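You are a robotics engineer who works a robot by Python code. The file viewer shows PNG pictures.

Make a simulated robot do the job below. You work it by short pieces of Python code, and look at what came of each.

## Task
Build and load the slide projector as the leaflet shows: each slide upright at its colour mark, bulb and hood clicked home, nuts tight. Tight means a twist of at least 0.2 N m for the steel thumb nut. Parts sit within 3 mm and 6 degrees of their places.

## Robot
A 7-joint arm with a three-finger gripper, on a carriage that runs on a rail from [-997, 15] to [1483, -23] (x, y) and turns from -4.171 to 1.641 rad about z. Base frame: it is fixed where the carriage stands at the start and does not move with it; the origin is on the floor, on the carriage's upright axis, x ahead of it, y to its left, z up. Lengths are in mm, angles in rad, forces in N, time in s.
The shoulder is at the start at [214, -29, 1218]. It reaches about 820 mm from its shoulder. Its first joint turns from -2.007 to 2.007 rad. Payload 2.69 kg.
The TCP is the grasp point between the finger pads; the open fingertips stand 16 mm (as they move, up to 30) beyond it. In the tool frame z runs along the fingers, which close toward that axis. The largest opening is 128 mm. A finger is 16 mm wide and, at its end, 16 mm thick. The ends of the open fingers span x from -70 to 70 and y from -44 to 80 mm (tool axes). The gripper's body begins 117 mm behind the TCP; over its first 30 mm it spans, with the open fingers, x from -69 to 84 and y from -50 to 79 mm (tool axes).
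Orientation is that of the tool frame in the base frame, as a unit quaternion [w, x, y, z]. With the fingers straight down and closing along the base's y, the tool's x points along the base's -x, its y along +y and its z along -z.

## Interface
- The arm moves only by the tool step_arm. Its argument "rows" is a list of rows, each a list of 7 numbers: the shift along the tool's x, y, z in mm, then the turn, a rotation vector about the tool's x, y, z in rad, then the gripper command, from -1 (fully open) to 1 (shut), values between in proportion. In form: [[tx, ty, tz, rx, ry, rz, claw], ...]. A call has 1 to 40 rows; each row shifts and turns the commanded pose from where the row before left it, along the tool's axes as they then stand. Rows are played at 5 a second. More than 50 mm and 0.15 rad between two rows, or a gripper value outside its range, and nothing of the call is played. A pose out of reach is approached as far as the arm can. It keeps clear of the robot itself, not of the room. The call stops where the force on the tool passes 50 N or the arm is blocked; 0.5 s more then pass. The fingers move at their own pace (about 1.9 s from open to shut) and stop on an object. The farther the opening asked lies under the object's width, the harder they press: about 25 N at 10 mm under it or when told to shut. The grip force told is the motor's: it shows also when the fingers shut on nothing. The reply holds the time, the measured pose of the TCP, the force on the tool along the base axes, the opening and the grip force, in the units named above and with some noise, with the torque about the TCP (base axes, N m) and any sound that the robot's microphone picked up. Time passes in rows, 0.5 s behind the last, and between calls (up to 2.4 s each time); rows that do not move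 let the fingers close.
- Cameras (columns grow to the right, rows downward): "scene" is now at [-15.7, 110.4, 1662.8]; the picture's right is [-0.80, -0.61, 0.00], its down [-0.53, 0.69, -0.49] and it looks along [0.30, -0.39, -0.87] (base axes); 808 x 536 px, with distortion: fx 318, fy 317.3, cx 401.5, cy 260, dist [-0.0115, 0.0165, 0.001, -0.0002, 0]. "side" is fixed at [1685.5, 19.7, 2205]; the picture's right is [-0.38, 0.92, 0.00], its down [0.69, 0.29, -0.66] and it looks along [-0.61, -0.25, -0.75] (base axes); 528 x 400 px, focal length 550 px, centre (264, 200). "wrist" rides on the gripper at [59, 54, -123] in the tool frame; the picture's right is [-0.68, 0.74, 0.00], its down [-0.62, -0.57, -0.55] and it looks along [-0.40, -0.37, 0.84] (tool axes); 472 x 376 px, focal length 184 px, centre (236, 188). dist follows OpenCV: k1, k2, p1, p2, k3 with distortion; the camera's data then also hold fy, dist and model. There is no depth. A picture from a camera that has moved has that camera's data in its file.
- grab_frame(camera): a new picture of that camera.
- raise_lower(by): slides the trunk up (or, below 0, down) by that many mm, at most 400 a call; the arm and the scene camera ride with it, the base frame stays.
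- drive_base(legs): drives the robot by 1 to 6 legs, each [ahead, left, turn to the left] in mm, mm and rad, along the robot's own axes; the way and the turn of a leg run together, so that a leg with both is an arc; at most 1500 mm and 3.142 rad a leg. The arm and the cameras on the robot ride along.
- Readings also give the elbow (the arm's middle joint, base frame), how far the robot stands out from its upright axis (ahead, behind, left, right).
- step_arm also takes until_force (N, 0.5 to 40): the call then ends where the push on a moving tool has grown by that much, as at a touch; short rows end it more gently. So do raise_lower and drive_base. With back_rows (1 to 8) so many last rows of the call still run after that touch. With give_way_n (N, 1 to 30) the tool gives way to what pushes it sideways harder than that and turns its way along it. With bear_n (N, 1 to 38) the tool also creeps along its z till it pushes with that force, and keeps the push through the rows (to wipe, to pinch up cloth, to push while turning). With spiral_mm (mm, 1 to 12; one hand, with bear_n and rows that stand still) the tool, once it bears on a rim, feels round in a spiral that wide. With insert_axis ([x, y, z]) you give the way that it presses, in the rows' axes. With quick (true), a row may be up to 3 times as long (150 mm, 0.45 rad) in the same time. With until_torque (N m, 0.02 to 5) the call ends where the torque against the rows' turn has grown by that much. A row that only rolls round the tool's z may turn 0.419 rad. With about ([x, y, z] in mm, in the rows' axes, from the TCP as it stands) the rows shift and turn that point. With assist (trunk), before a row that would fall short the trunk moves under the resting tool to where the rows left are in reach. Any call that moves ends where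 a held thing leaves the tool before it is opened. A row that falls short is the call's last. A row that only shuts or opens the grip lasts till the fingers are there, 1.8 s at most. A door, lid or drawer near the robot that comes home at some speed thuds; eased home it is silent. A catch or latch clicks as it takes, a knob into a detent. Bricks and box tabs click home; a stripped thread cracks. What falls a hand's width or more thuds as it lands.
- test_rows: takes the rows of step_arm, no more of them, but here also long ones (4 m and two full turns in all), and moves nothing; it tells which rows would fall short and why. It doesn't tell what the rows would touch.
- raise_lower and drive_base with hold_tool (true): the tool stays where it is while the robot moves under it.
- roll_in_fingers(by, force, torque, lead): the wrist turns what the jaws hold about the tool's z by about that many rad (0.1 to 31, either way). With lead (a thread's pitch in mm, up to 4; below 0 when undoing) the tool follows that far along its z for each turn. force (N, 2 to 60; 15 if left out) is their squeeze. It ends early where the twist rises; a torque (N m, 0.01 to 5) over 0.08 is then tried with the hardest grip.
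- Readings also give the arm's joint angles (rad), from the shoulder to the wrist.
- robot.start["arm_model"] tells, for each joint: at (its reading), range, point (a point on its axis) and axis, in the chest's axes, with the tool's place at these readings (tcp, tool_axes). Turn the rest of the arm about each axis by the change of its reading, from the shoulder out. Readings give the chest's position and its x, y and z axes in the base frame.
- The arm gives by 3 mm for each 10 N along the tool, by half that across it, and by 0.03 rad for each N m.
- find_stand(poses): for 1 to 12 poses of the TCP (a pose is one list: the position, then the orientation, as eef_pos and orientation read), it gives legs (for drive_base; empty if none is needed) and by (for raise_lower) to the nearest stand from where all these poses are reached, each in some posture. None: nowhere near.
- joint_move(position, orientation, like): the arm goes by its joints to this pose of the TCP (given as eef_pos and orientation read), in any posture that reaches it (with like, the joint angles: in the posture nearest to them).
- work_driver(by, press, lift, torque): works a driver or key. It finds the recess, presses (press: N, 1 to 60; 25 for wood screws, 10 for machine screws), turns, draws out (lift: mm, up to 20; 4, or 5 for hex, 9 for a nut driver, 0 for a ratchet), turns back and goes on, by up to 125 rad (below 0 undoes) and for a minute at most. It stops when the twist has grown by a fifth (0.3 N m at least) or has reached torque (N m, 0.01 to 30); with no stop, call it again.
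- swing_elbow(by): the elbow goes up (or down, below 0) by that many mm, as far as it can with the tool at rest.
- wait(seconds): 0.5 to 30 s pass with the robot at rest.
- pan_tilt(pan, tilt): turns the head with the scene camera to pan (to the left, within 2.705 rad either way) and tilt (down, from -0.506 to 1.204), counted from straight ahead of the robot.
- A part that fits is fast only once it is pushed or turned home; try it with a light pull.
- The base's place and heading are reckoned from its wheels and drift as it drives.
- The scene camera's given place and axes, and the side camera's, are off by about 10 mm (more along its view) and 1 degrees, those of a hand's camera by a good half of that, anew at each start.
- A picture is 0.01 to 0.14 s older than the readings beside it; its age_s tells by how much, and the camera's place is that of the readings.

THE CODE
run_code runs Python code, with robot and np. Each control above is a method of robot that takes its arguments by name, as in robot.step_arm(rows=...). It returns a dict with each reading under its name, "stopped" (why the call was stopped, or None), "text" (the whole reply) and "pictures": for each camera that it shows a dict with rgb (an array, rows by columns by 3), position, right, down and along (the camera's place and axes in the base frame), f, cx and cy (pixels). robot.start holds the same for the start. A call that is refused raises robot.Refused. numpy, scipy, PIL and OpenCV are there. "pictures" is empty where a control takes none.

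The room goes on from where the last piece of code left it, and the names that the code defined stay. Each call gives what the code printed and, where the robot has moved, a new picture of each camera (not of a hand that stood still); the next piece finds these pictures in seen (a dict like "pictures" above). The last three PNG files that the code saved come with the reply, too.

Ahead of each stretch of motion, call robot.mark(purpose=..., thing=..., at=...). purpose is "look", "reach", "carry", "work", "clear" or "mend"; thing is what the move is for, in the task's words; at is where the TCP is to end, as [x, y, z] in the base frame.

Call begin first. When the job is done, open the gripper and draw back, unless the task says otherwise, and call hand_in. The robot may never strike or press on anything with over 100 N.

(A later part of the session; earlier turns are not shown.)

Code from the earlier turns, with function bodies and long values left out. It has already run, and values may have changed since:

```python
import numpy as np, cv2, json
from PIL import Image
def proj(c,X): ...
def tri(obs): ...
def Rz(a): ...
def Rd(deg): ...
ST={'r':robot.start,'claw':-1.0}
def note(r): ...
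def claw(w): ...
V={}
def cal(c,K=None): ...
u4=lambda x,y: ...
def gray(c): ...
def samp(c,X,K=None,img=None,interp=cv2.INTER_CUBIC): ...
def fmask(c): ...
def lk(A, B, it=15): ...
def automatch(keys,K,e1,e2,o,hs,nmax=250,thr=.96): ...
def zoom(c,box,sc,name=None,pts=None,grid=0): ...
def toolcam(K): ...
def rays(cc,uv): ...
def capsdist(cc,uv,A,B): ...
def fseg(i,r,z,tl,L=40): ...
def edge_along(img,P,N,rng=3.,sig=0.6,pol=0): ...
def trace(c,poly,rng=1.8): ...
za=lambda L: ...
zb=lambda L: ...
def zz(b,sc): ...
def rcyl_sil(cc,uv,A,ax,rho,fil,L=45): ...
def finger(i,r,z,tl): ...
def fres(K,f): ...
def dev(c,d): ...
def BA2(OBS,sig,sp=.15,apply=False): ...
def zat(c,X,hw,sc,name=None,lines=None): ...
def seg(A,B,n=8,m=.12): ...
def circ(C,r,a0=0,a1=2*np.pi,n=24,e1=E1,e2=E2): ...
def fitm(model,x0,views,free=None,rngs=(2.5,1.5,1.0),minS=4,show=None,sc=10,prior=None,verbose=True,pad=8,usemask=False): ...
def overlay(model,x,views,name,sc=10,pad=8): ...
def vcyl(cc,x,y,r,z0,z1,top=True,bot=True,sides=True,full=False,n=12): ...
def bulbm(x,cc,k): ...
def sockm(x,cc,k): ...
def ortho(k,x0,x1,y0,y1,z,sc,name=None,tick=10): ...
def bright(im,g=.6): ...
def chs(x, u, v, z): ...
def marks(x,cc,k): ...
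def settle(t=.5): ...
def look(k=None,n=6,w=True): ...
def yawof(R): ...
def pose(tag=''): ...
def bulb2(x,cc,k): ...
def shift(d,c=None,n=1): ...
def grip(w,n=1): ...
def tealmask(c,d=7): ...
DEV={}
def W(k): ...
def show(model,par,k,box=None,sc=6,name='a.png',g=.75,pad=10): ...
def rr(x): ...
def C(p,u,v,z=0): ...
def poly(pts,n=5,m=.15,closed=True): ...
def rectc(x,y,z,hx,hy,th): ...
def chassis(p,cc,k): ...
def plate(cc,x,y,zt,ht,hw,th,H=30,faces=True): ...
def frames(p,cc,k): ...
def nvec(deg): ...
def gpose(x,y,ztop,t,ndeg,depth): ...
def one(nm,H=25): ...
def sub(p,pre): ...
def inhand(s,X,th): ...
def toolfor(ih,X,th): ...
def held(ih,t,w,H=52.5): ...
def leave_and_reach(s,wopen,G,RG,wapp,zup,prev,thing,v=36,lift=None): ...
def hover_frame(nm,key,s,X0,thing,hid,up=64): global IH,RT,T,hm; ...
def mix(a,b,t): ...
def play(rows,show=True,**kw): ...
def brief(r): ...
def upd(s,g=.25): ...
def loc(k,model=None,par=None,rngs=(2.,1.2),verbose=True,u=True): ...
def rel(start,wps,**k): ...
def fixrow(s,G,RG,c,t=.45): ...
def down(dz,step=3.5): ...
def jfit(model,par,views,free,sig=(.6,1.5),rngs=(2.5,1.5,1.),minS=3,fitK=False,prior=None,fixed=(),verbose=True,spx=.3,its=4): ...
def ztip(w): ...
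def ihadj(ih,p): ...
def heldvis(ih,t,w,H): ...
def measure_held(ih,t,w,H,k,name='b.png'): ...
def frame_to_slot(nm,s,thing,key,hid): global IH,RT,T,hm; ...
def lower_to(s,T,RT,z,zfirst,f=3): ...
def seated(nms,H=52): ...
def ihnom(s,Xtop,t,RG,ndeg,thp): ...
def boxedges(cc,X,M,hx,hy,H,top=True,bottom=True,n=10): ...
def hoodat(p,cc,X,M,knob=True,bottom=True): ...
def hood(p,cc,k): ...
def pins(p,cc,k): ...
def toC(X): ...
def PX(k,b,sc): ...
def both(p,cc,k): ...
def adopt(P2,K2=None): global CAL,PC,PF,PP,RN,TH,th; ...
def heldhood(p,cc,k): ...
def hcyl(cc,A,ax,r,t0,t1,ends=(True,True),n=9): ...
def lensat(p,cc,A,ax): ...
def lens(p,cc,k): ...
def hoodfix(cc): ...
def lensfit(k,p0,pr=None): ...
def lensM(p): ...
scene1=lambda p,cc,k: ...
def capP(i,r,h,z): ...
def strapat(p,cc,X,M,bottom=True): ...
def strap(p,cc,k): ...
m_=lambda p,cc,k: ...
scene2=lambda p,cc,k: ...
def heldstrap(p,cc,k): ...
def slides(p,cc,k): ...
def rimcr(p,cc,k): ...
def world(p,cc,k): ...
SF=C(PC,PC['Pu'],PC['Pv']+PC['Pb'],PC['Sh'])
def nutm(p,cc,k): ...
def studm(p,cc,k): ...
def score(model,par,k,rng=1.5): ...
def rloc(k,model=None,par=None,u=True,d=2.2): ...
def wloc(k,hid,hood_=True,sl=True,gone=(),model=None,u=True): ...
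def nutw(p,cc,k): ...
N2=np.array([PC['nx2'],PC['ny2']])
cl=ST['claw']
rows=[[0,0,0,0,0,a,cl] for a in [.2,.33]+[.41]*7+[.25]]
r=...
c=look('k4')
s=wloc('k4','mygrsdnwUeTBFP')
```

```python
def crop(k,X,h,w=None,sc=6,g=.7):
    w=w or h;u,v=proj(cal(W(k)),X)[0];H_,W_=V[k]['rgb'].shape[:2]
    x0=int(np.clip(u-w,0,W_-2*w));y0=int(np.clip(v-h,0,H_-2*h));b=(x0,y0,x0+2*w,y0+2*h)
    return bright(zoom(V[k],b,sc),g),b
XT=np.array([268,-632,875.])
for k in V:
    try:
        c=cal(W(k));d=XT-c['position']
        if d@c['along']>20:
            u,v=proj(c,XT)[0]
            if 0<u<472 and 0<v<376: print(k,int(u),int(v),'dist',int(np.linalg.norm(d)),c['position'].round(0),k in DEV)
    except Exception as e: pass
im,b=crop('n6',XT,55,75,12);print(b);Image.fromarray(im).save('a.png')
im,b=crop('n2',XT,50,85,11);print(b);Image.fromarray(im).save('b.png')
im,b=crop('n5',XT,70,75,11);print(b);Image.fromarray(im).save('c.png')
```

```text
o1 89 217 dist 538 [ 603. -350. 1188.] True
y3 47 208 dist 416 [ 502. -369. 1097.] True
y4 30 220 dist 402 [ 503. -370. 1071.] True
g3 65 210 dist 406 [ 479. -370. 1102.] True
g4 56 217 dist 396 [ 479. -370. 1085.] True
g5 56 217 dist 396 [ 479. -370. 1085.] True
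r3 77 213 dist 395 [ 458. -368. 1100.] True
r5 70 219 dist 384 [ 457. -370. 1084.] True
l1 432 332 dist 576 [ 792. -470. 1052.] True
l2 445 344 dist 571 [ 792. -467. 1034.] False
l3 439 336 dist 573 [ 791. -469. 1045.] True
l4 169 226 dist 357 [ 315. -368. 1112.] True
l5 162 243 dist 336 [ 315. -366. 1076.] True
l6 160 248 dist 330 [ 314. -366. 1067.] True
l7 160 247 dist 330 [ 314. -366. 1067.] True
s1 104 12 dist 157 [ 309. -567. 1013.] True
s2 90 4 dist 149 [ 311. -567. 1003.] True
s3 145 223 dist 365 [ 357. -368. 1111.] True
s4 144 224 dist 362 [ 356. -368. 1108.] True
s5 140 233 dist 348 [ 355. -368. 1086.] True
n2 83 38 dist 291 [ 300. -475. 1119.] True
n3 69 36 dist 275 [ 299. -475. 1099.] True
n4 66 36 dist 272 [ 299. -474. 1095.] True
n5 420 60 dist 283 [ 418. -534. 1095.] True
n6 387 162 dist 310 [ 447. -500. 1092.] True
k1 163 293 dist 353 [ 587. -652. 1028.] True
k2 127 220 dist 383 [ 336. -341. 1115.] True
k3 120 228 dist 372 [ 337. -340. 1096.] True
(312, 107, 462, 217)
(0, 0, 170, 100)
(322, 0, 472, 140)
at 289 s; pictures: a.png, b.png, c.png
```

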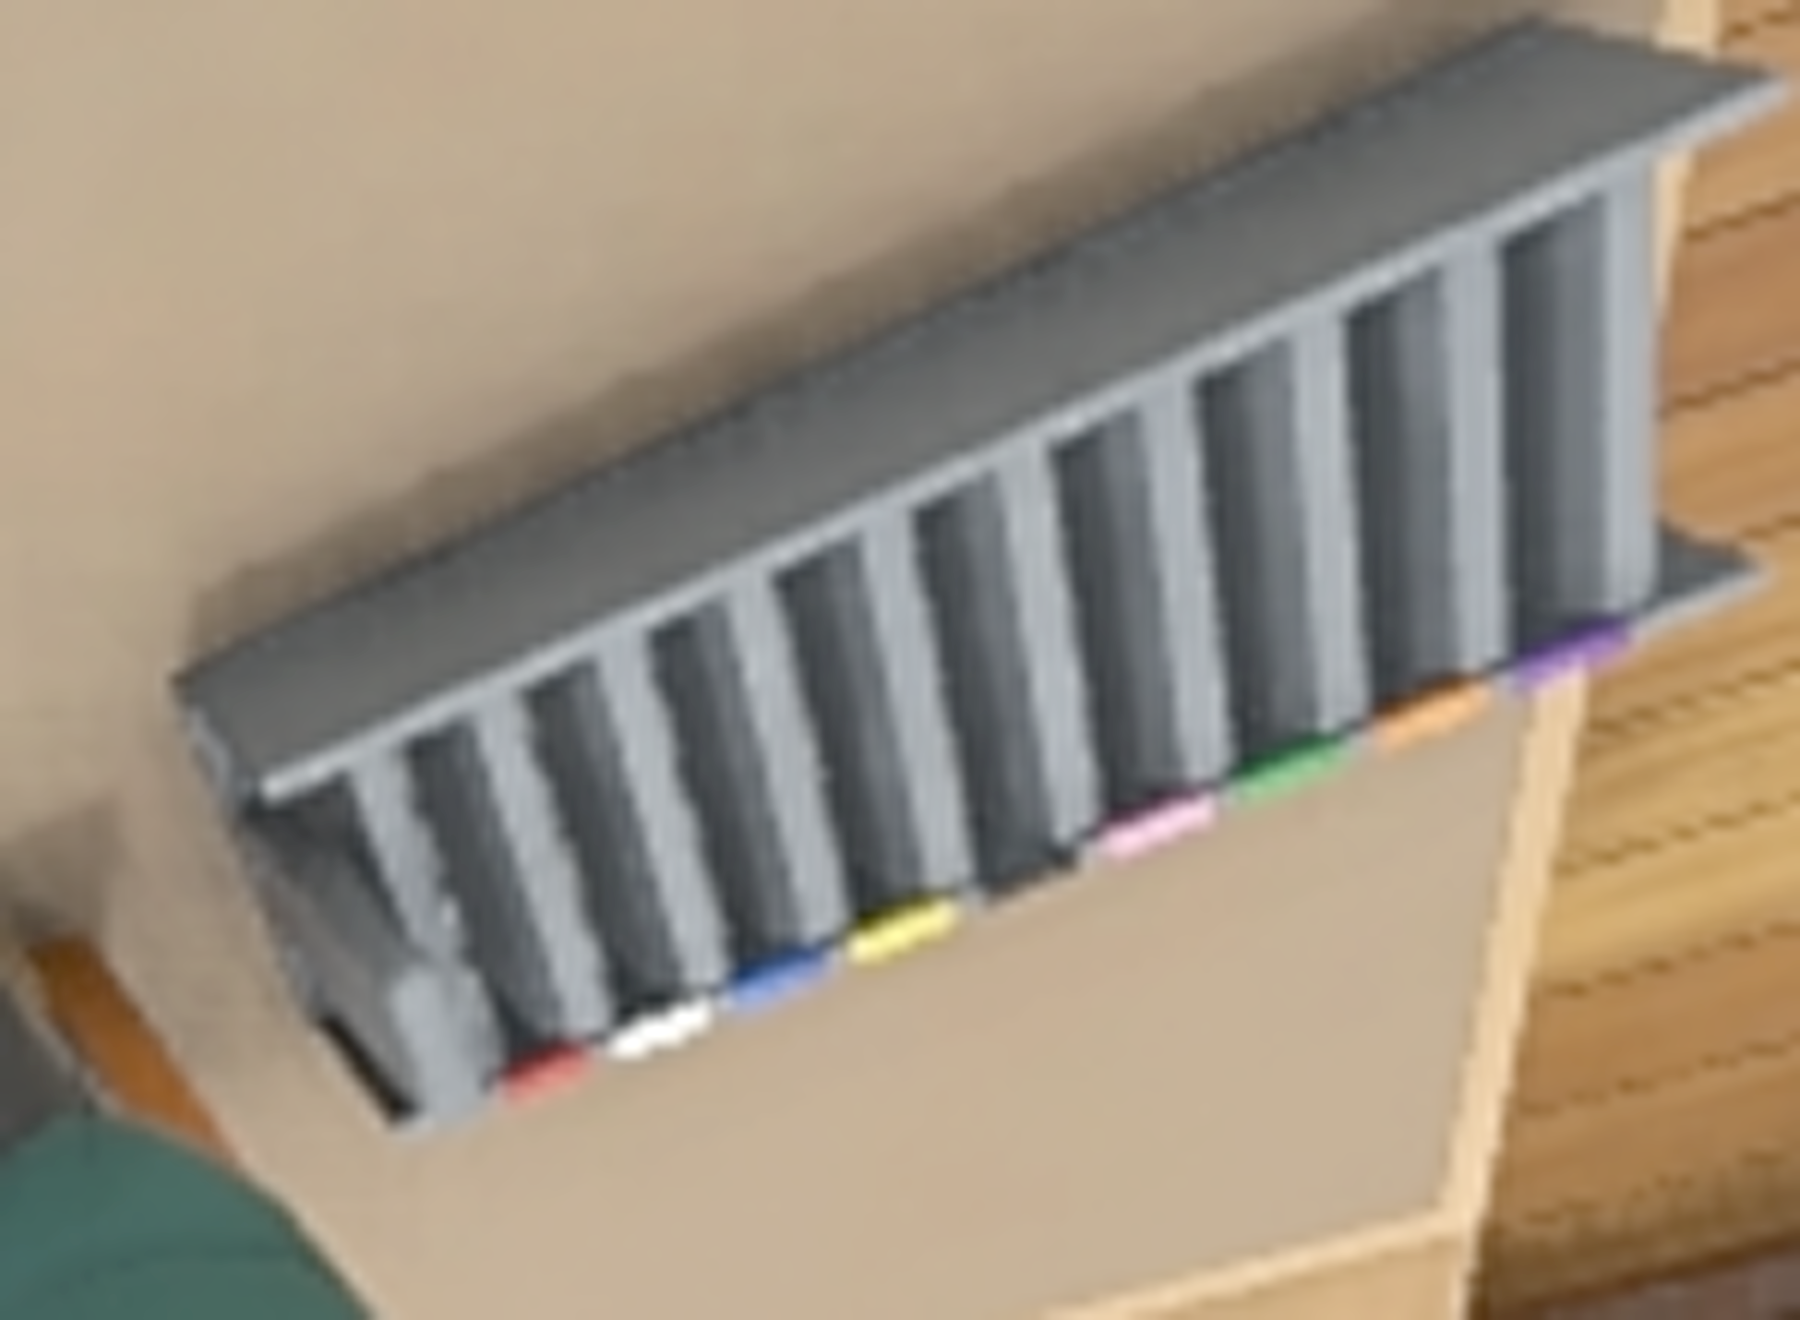

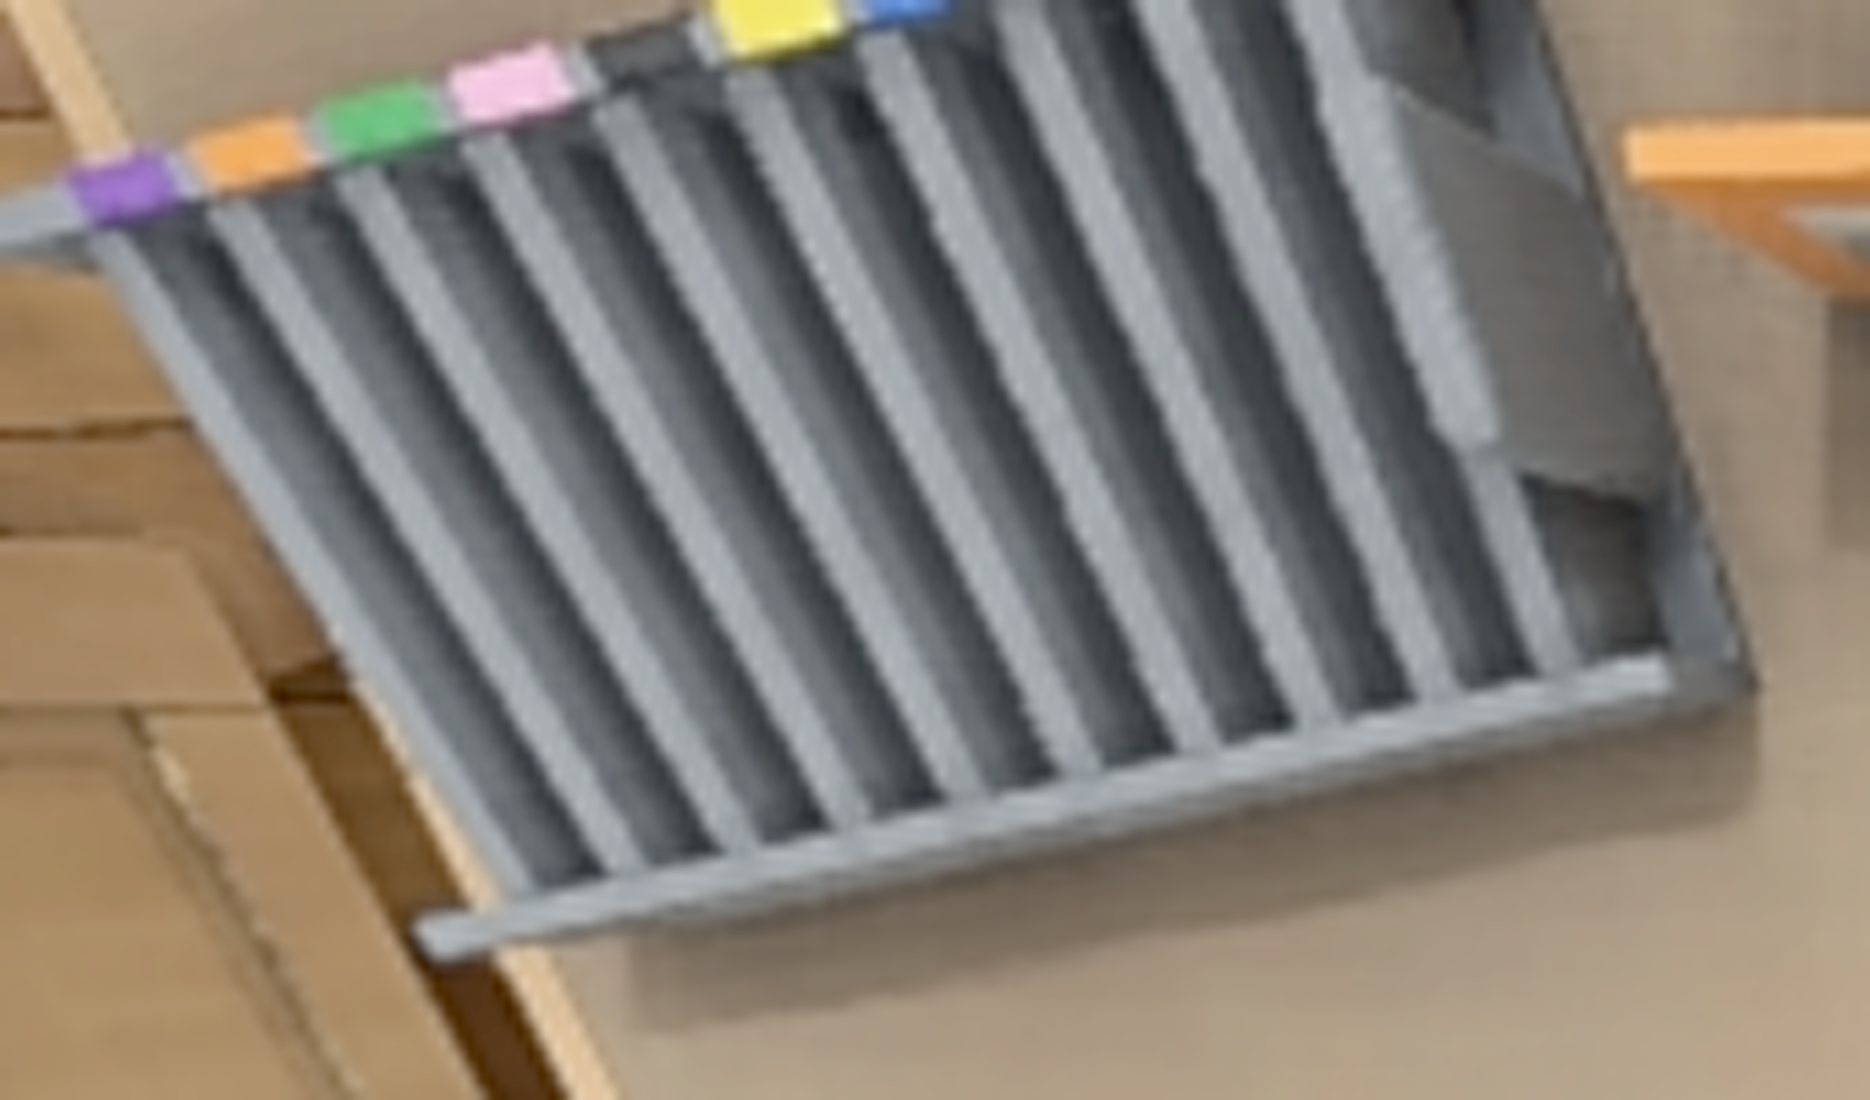

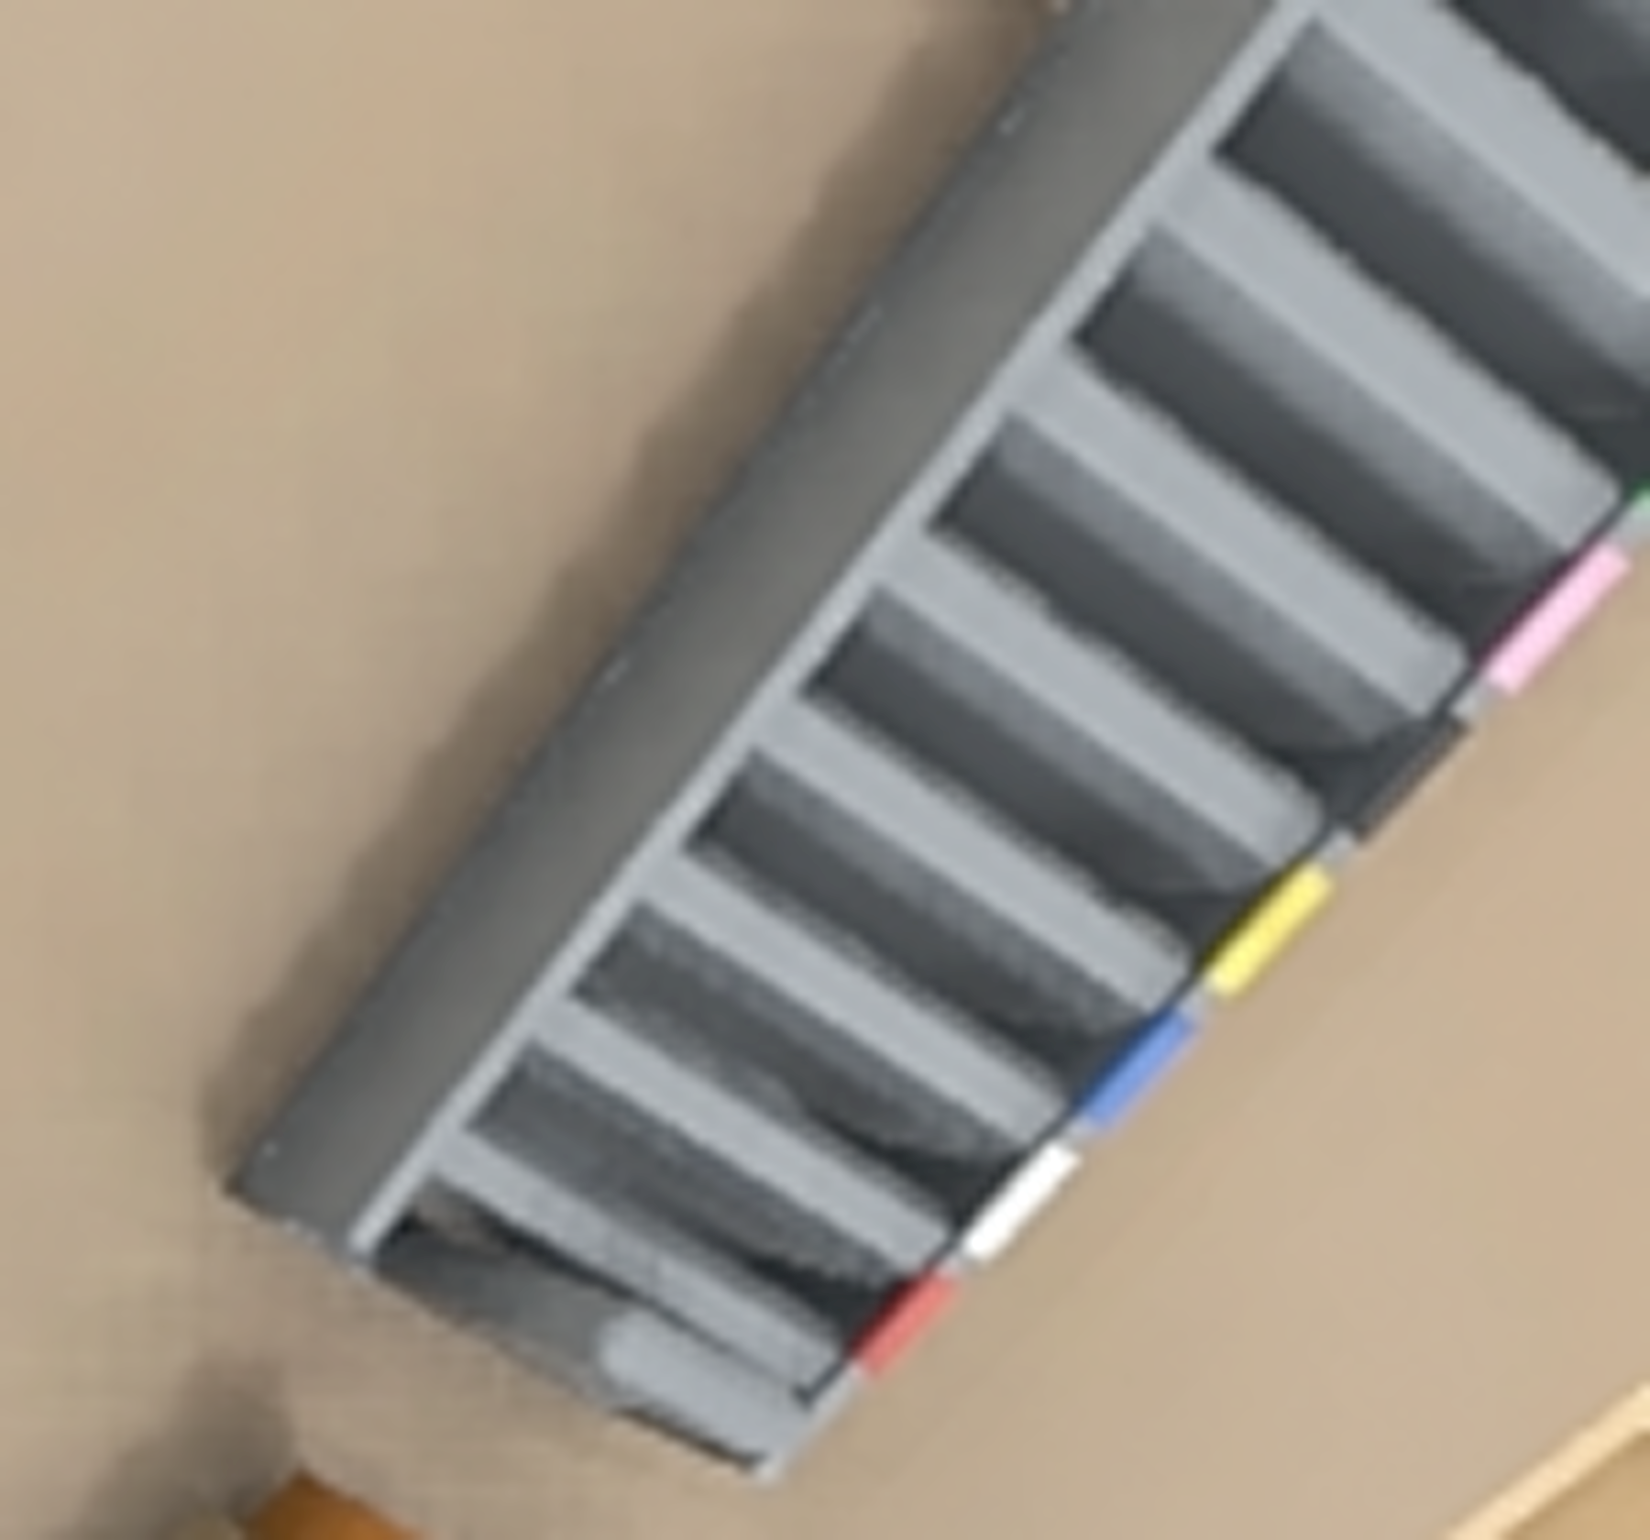

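```python
ims=[]
for k in ['k3','s5','l6']:
    im,b=crop(k,XT,42,32,10);print(k,b);ims.append(im)
Image.fromarray(np.hstack(ims)).save('a.png')
im,b=crop('s1',XT,70,100,9);print(b);Image.fromarray(im).save('b.png')
im,b=crop('k1',XT,35,70,12);print(b);Image.fromarray(im).save('c.png')
A=PX('n6',(312,107),12);B=PX('n2',(0,0),11);D=PX('n5',(322,0),11)
for nm,o in dict(top_tab_back=[A(268,790),B(1665,672),D(357,1245)],top_far_back=[A(1785,85),B(420,940)],bot_tab_back=[A(172,685),B(1757,690),D(222,1190)],purple=[A(1572,655),B(122,192)],yellow=[A(905,930),B(775,22),D(1268,932)],tabtop_back=[A(420,975),B(1470,440),D(615,1335)]).items():
    print(nm,*tri(o))
```

```text
k3 (88, 186, 152, 270)
s5 (108, 191, 172, 275)
l6 (128, 206, 192, 290)
(4, 0, 204, 140)
(93, 258, 233, 328)
top_tab_back [ 289.77 -564.25  884.81] [[-0.1, 0.0], [-0.2, -0.1], [-0.2, 0.0]]
top_far_back [ 306.44 -696.97  884.81] [[0.1, -0.0], [0.1, -0.0]]
bot_tab_back [ 290.87 -564.08  860.43] [[-0.1, -0.4], [0.0, 0.1], [0.4, 0.4]]
purple [ 250.39 -686.85  885.42] [[-0.2, -0.0], [-0.2, -0.0]]
yellow [ 242.76 -624.52  885.9 ] [[-0.2, 0.1], [-0.1, 0.0], [0.2, -0.3]]
tabtop_back [ 274.07 -569.16  902.33] [[-0.4, 0.2], [-0.1, 0.1], [0.3, -0.3]]
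at 289 s; pictures: a.png, b.png, c.png
```

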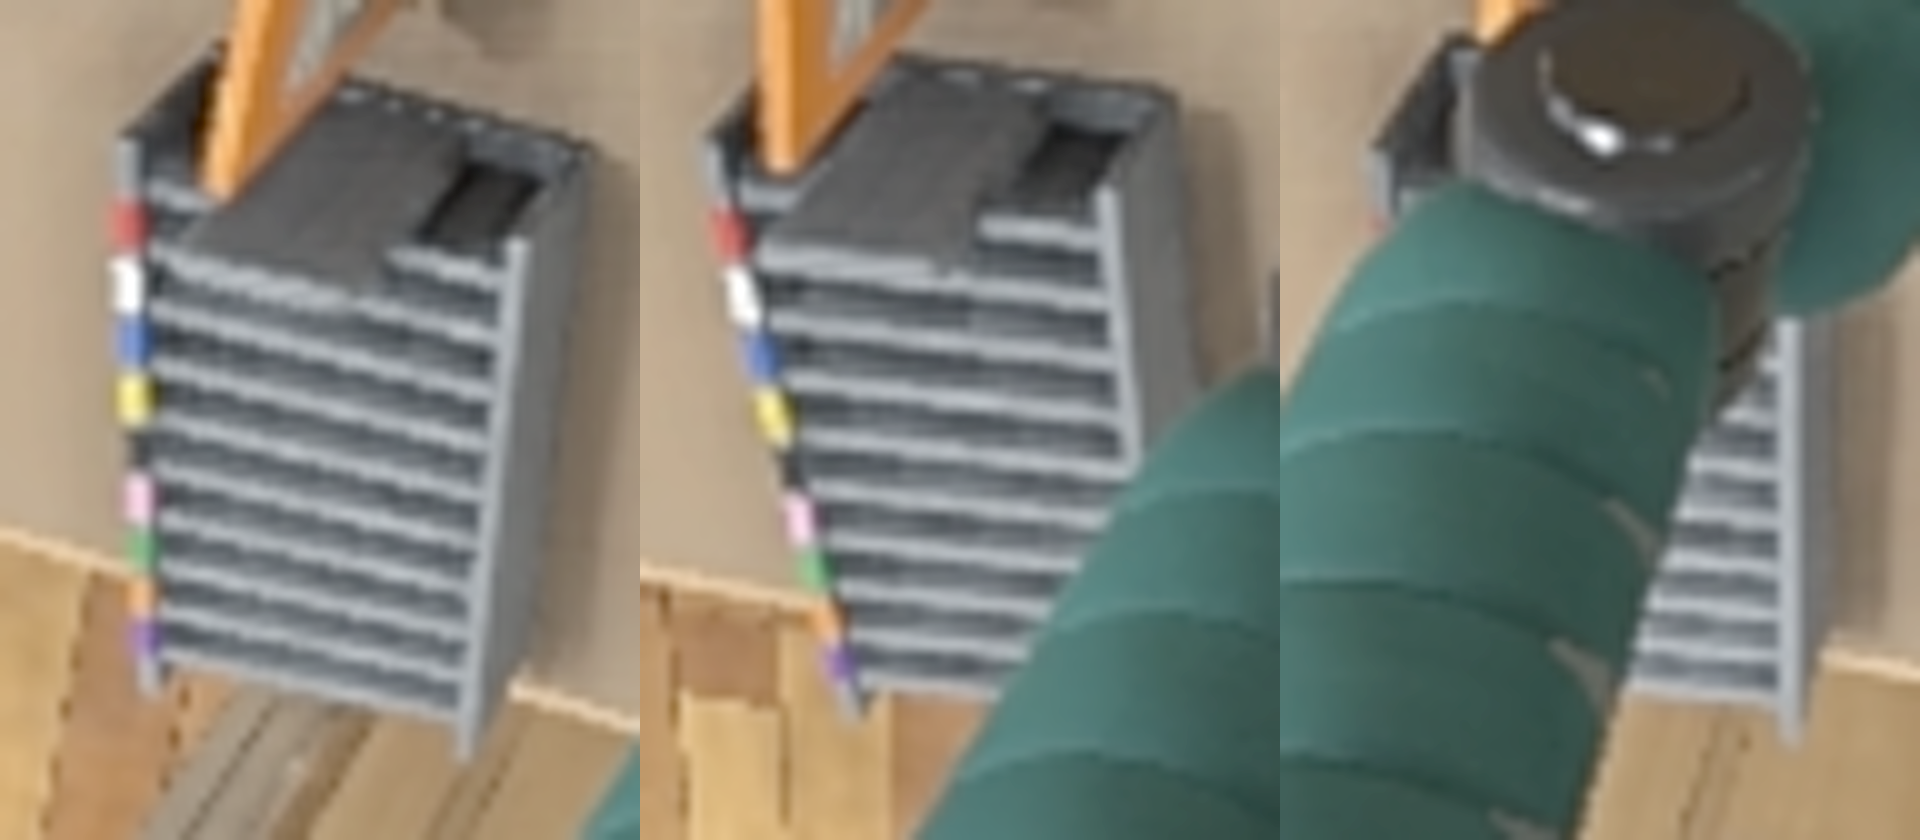

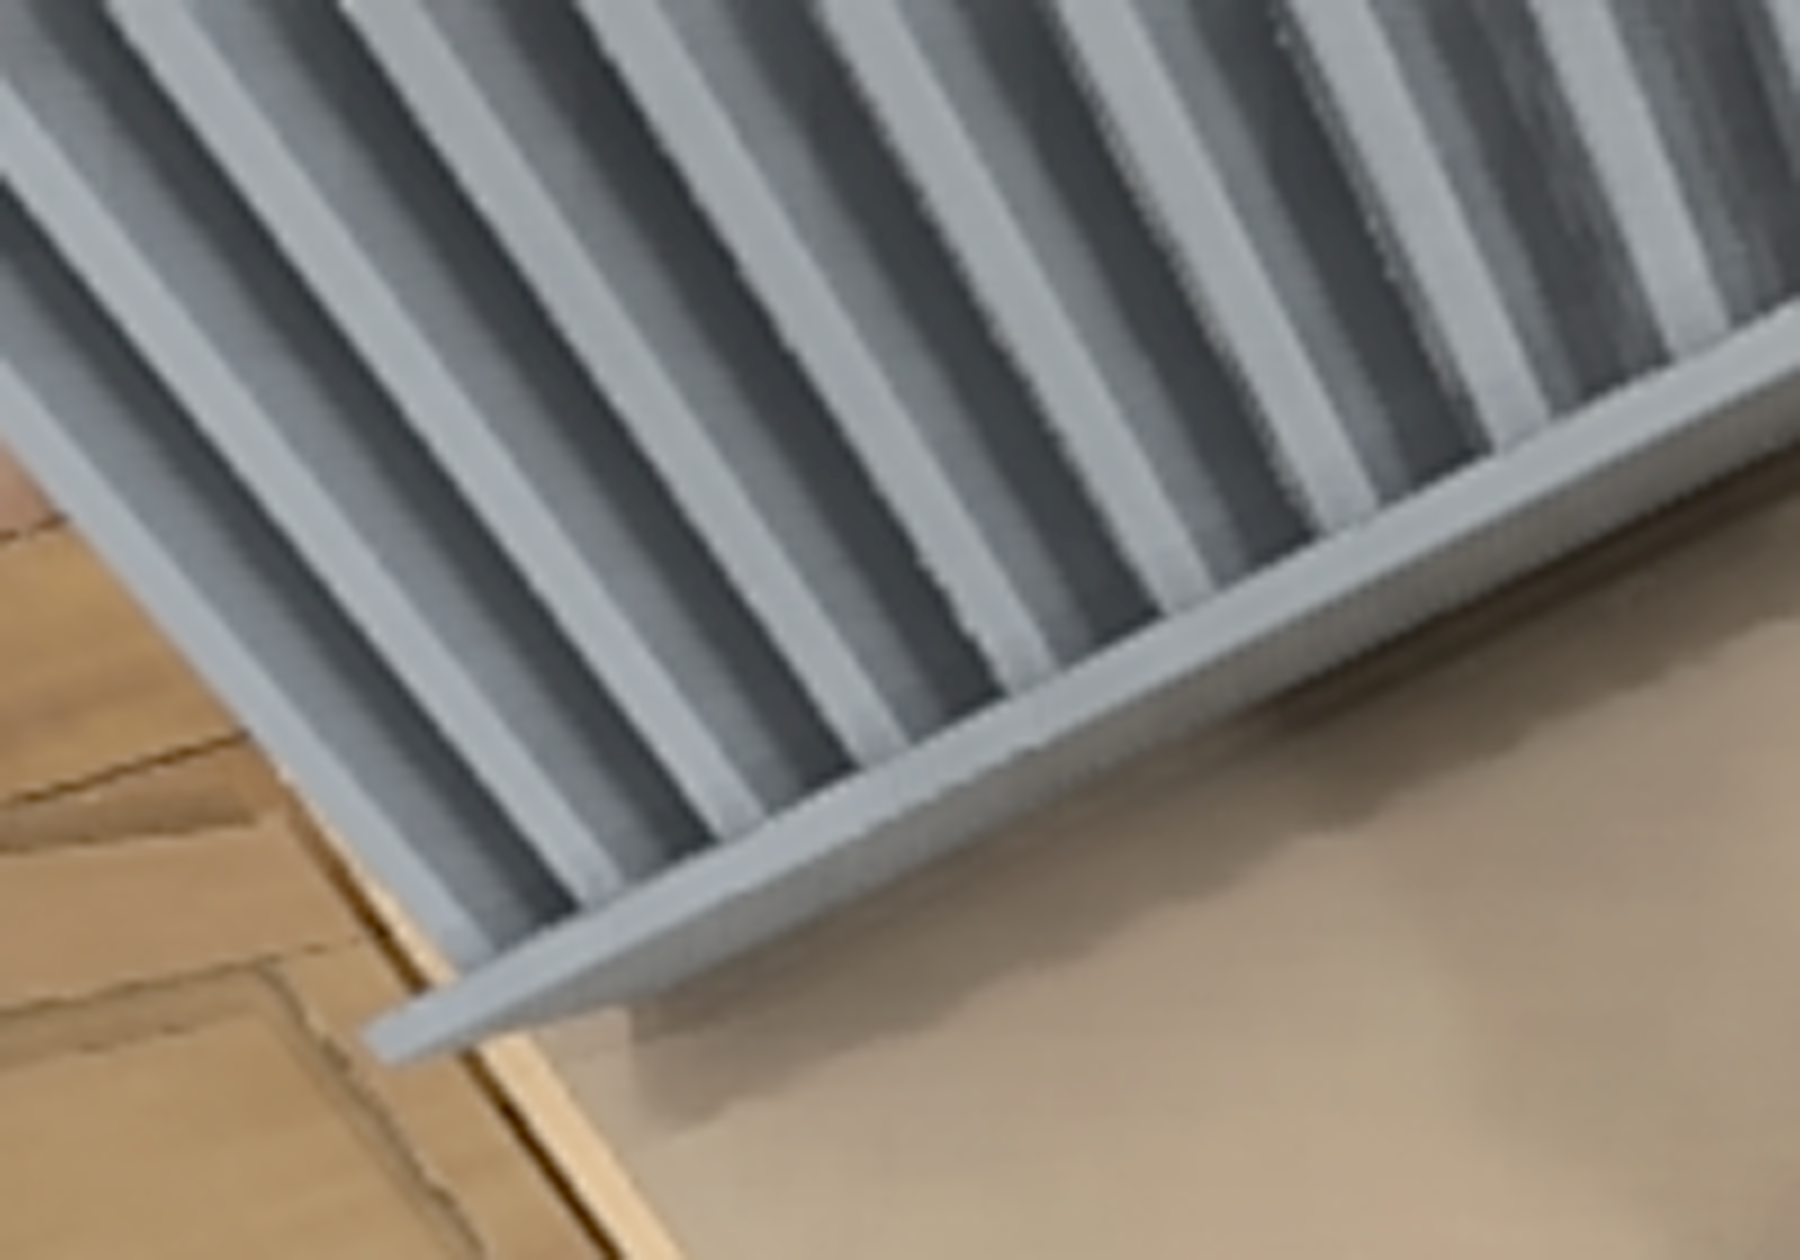

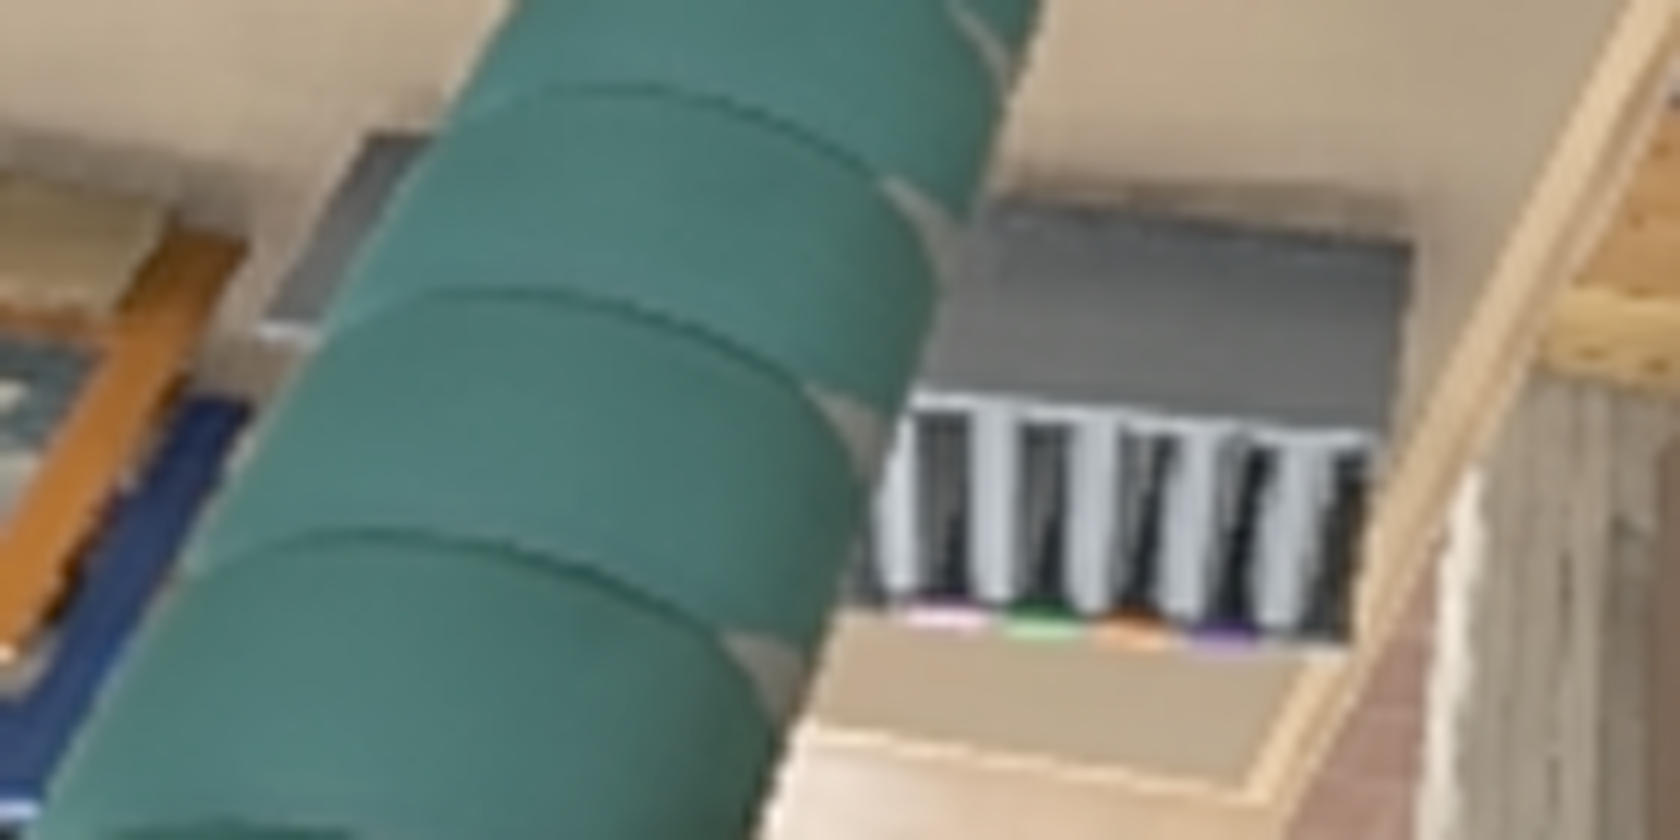

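```python
def trayat(p,cc,X,M,nsl=0,tab=True,bottom=True):
    """X bottom middle, M axes (a to the tab, b to the colour marks)"""
    Q=lambda a,b,z:X+M@[a,b,z];l=M.T@(cc['position']-X);out=[];L,w,t,H=p['hl'],p['hw'],p['wt'],p['H']
    out.append(seg(Q(-L,-w,H),Q(L,-w,H),24,.03))
    for sg in (1,-1):
        for e in (1,-1): out.append(seg(Q(e*L,sg*w,H),Q(e*L,sg*(w-t),H),2,.35))
        if sg*l[1]>w:
            if bottom: out.append(seg(Q(-L,sg*w,0),Q(L,sg*w,0),24,.04))
            for e in (1,-1):
                if e*l[0]<L: out.append(seg(Q(e*L,sg*w,7),Q(e*L,sg*w,H),5,.12))
    for i in range(9):
        a=p['a0']+(4-i)*p['pt']
        out.append(seg(Q(a-2,-w+t,H),Q(a+2,-w+t,H),2,0))
        out.append(seg(Q(a-3,w,H+p['mh']),Q(a+3,w,H+p['mh']),3,0))
        out.append(seg(Q(a-3,w-t,H+p['mh']),Q(a+3,w-t,H+p['mh']),3,0))
    for i in range(max(1,nsl+2 if nsl else 1),10):
        a=p['a0']+(4.5-i)*p['pt']
        if i<3 and l[0]>L+20: continue
        for e in (1,-1): out.append(seg(Q(a+e*p['df'],-w+t+5,p['Hd']),Q(a+e*p['df'],w-t-5,p['Hd']),8,0))
    if tab:
        q=[Q(p['ta']+i*p['tt'],j*p['tw'],p['tH']) for i,j in((1,1),(-1,1),(-1,-1),(1,-1))]
        out+=[seg(q[0],q[1],2,.35),seg(q[2],q[3],2,.35),seg(q[3],q[0],8,.1),seg(q[1],q[2],8,.1)]
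    return out
def traym(p,cc,k): return trayat(p,cc,np.array([p['x'],p['y'],p['z']]),Rz(p['a']/1000))
a_=np.arctan2(132.7,-16.67);mid=np.array([298.1,-630.6])+27.25*np.array([np.cos(a_+np.pi/2),np.sin(a_+np.pi/2)])
PT=dict(x=mid[0],y=mid[1],z=858.7,a=a_*1000,hl=66.9,hw=28.6,wt=2.8,H=26.1,a0=-3.,pt=12.55,mh=.5,df=2.2,Hd=24.5,ta=60.5,tt=2.,tw=15.,tH=43.6)
for X in ([250.39,-686.85],[242.76,-624.52],[274.07,-569.16]): print(Rz(-a_)[:2,:2]@(np.array(X)-mid))
TV=['n2','n3','n4','n5','n6','s1','s2','k2','k3','k1']
Image.fromarray(np.vstack([show(traym,PT,'n6',(312,107,462,197),10,None),show(traym,PT,'n2',(10,0,160,95),10,None)])).save('a.png')
```

```text
[-49.86  27.1 ]
[12.93 26.9 ]
[ 63.96 -11.07]
at 289 s; pictures: a.png
```

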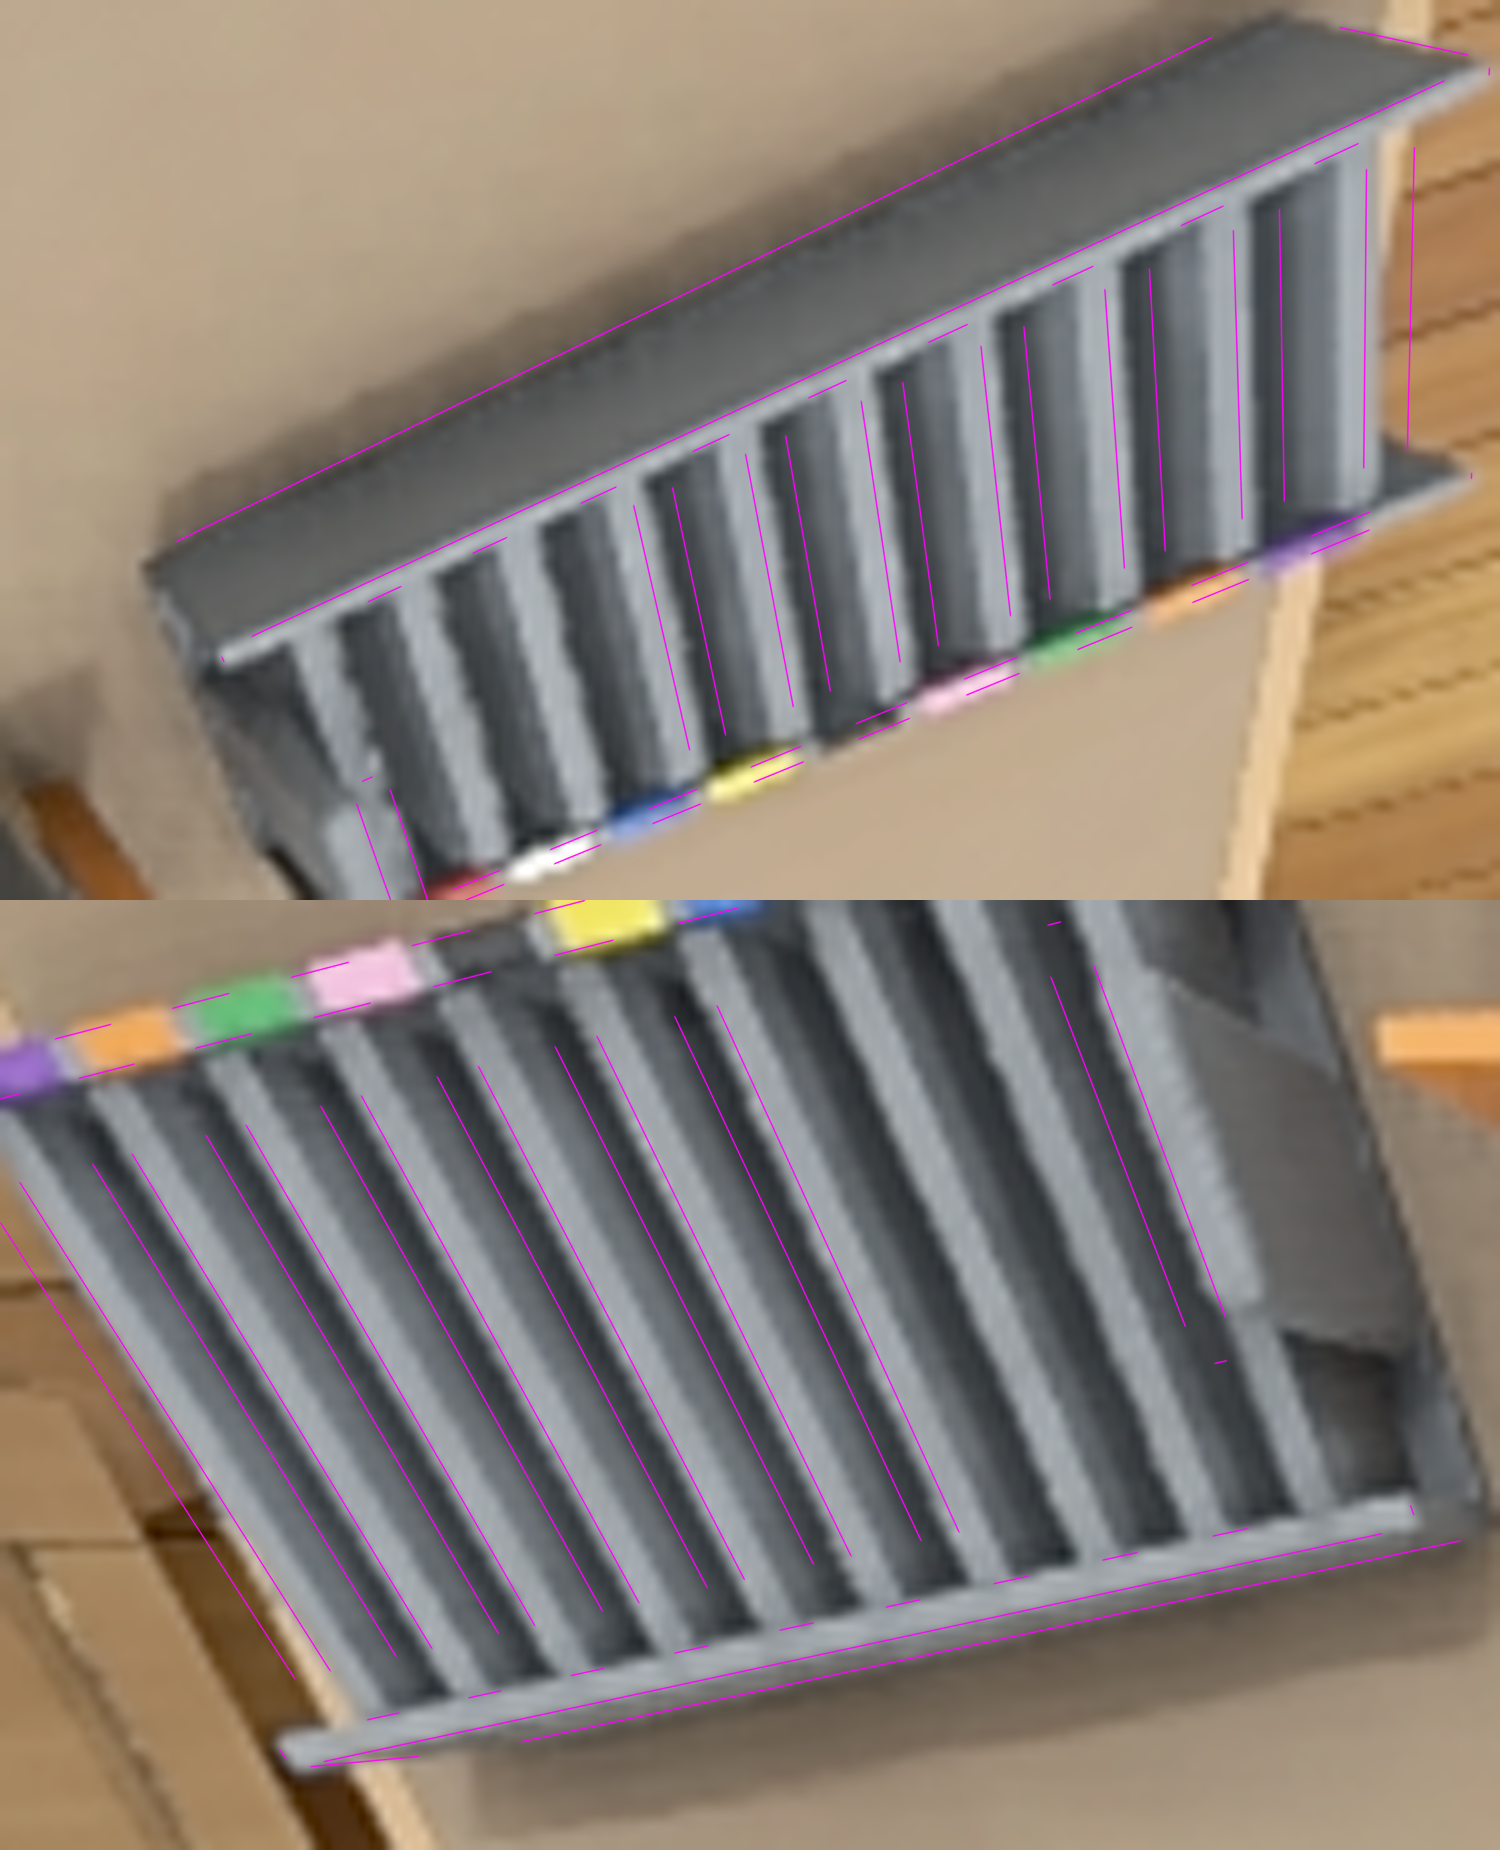

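```python
PT.update(a0=0.2,ta=64.,tw=12.5,Hd=24.5)
for k in ['n2','n3','n4','n5','k2','k3']:
    old=DEV[k].copy();rloc(k,u=False);print(k,old)
PT,_=jfit(traym,PT,TV,['x','y','z','a','hl','hw','wt','H','a0','pt','mh','df','Hd','ta','tt','tw','tH'],fixed=TV,rngs=(2,1.3,1))
print(PT['z']+PT['H'],PT['z']+PT['Hd'],PT['z']+PT['tH'])
Image.fromarray(np.vstack([show(traym,PT,'n6',(312,107,462,207),10,None),show(traym,PT,'n2',(10,0,160,95),10,None)])).save('a.png')
Image.fromarray(np.hstack([show(traym,PT,'n5',(335,0,472,140),8,None),show(traym,PT,'k3',(88,186,152,266),14,None)[:1120,:880]])).save('b.png')
```

```text
scores [171, 90, 166, 170, 166]
  n2 [-0.89  0.45 -0.46  0.92 -1.01  0.14] ± [0.1  0.1  0.12] 255
 med px 0.157 255
 true tcp [ 375.32 -472.77 1003.59] yaw 40.14 tilt [1.6 1.6] F [-0.15, 0.37, 0.0]
n2 [-0.81  0.46 -0.41  0.72 -0.45  0.21]
 scores [140, 78, 139, 140, 134]
  n3 [-0.93  0.74 -0.48 -0.4  -0.36  0.4 ] ± [0.1  0.09 0.12] 216
 med px 0.153 216
 true tcp [ 375.01 -472.85  983.72] yaw 40.14 tilt [2.9 1.5] F [-0.15, 0.37, 0.0]
n3 [-0.89  0.71 -0.46 -0.24  0.05  0.45]
 scores [138, 76, 137, 137, 138]
  n4 [-0.63  0.33  0.48 -1.01  0.42 -0.26] ± [0.1  0.09 0.13] 207
 med px 0.15 207
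 true tcp [ 374.75 -472.36  979.94] yaw 40.16 tilt [1.6 0.2] F [-0.15, 0.37, 0.0]
n4 [-0.67  0.33  0.39 -0.68  0.06 -0.39]
 scores [195, 106, 163, 194, 142]
  n5 [-0.41  0.8   0.28 -2.24 -2.25 -0.41] ± [0.08 0.06 0.05] 339
 med px 0.218 339
 true tcp [ 374.49 -471.92  979.47] yaw 163.99 tilt [-0.8  1.7] F [-0.15, 0.37, 0.0]
n5 [-0.44  0.76  0.23 -1.79 -2.33 -0.41]
 scores [366, 144, 366, 189, 366]
  k2 [-0.41 -0.9   0.61  0.03  0.11 -0.11] ± [0.07 0.07 0.04] 472
 med px 0.138 472
 true tcp [ 374.64 -405.65  999.91] yaw -19.97 tilt [-2.  -0.9] F [-0.15, 0.37, 0.0]
k2 [-0.41 -0.9   0.61  0.03  0.11 -0.11]
 scores [362, 158, 201, 362, 186]
  k3 [-0.2   1.18 -0.55  0.69 -0.66 -0.11] ± [0.06 0.05 0.03] 475
 med px 0.134 475
 true tcp [ 375.78 -404.28  980.37] yaw -19.95 tilt [-1.3 -2. ] F [-0.15, 0.37, 0.0]
k3 [-0.2   1.18 -0.55  0.69 -0.66 -0.11]
x=270.85±0.03 y=-633.87±0.05 z=858.86±0.11 a=1695.67±0.27 hl=66.88±0.05 hw=28.76±0.03 wt=2.91±0.02 H=25.91±0.11 a0=-0.28±0.06 pt=12.56±0.01 mh=0.19±0.12 df=2.15±0.01 Hd=23.59±0.12 ta=64.18±0.08 tt=2.65±0.04 tw=11.48±0.11 tH=43.15±0.16
 med px 0.188 1911
884.7629163290349 882.4446017446514 902.0088474967594
at 289 s; pictures: a.png, b.png
```

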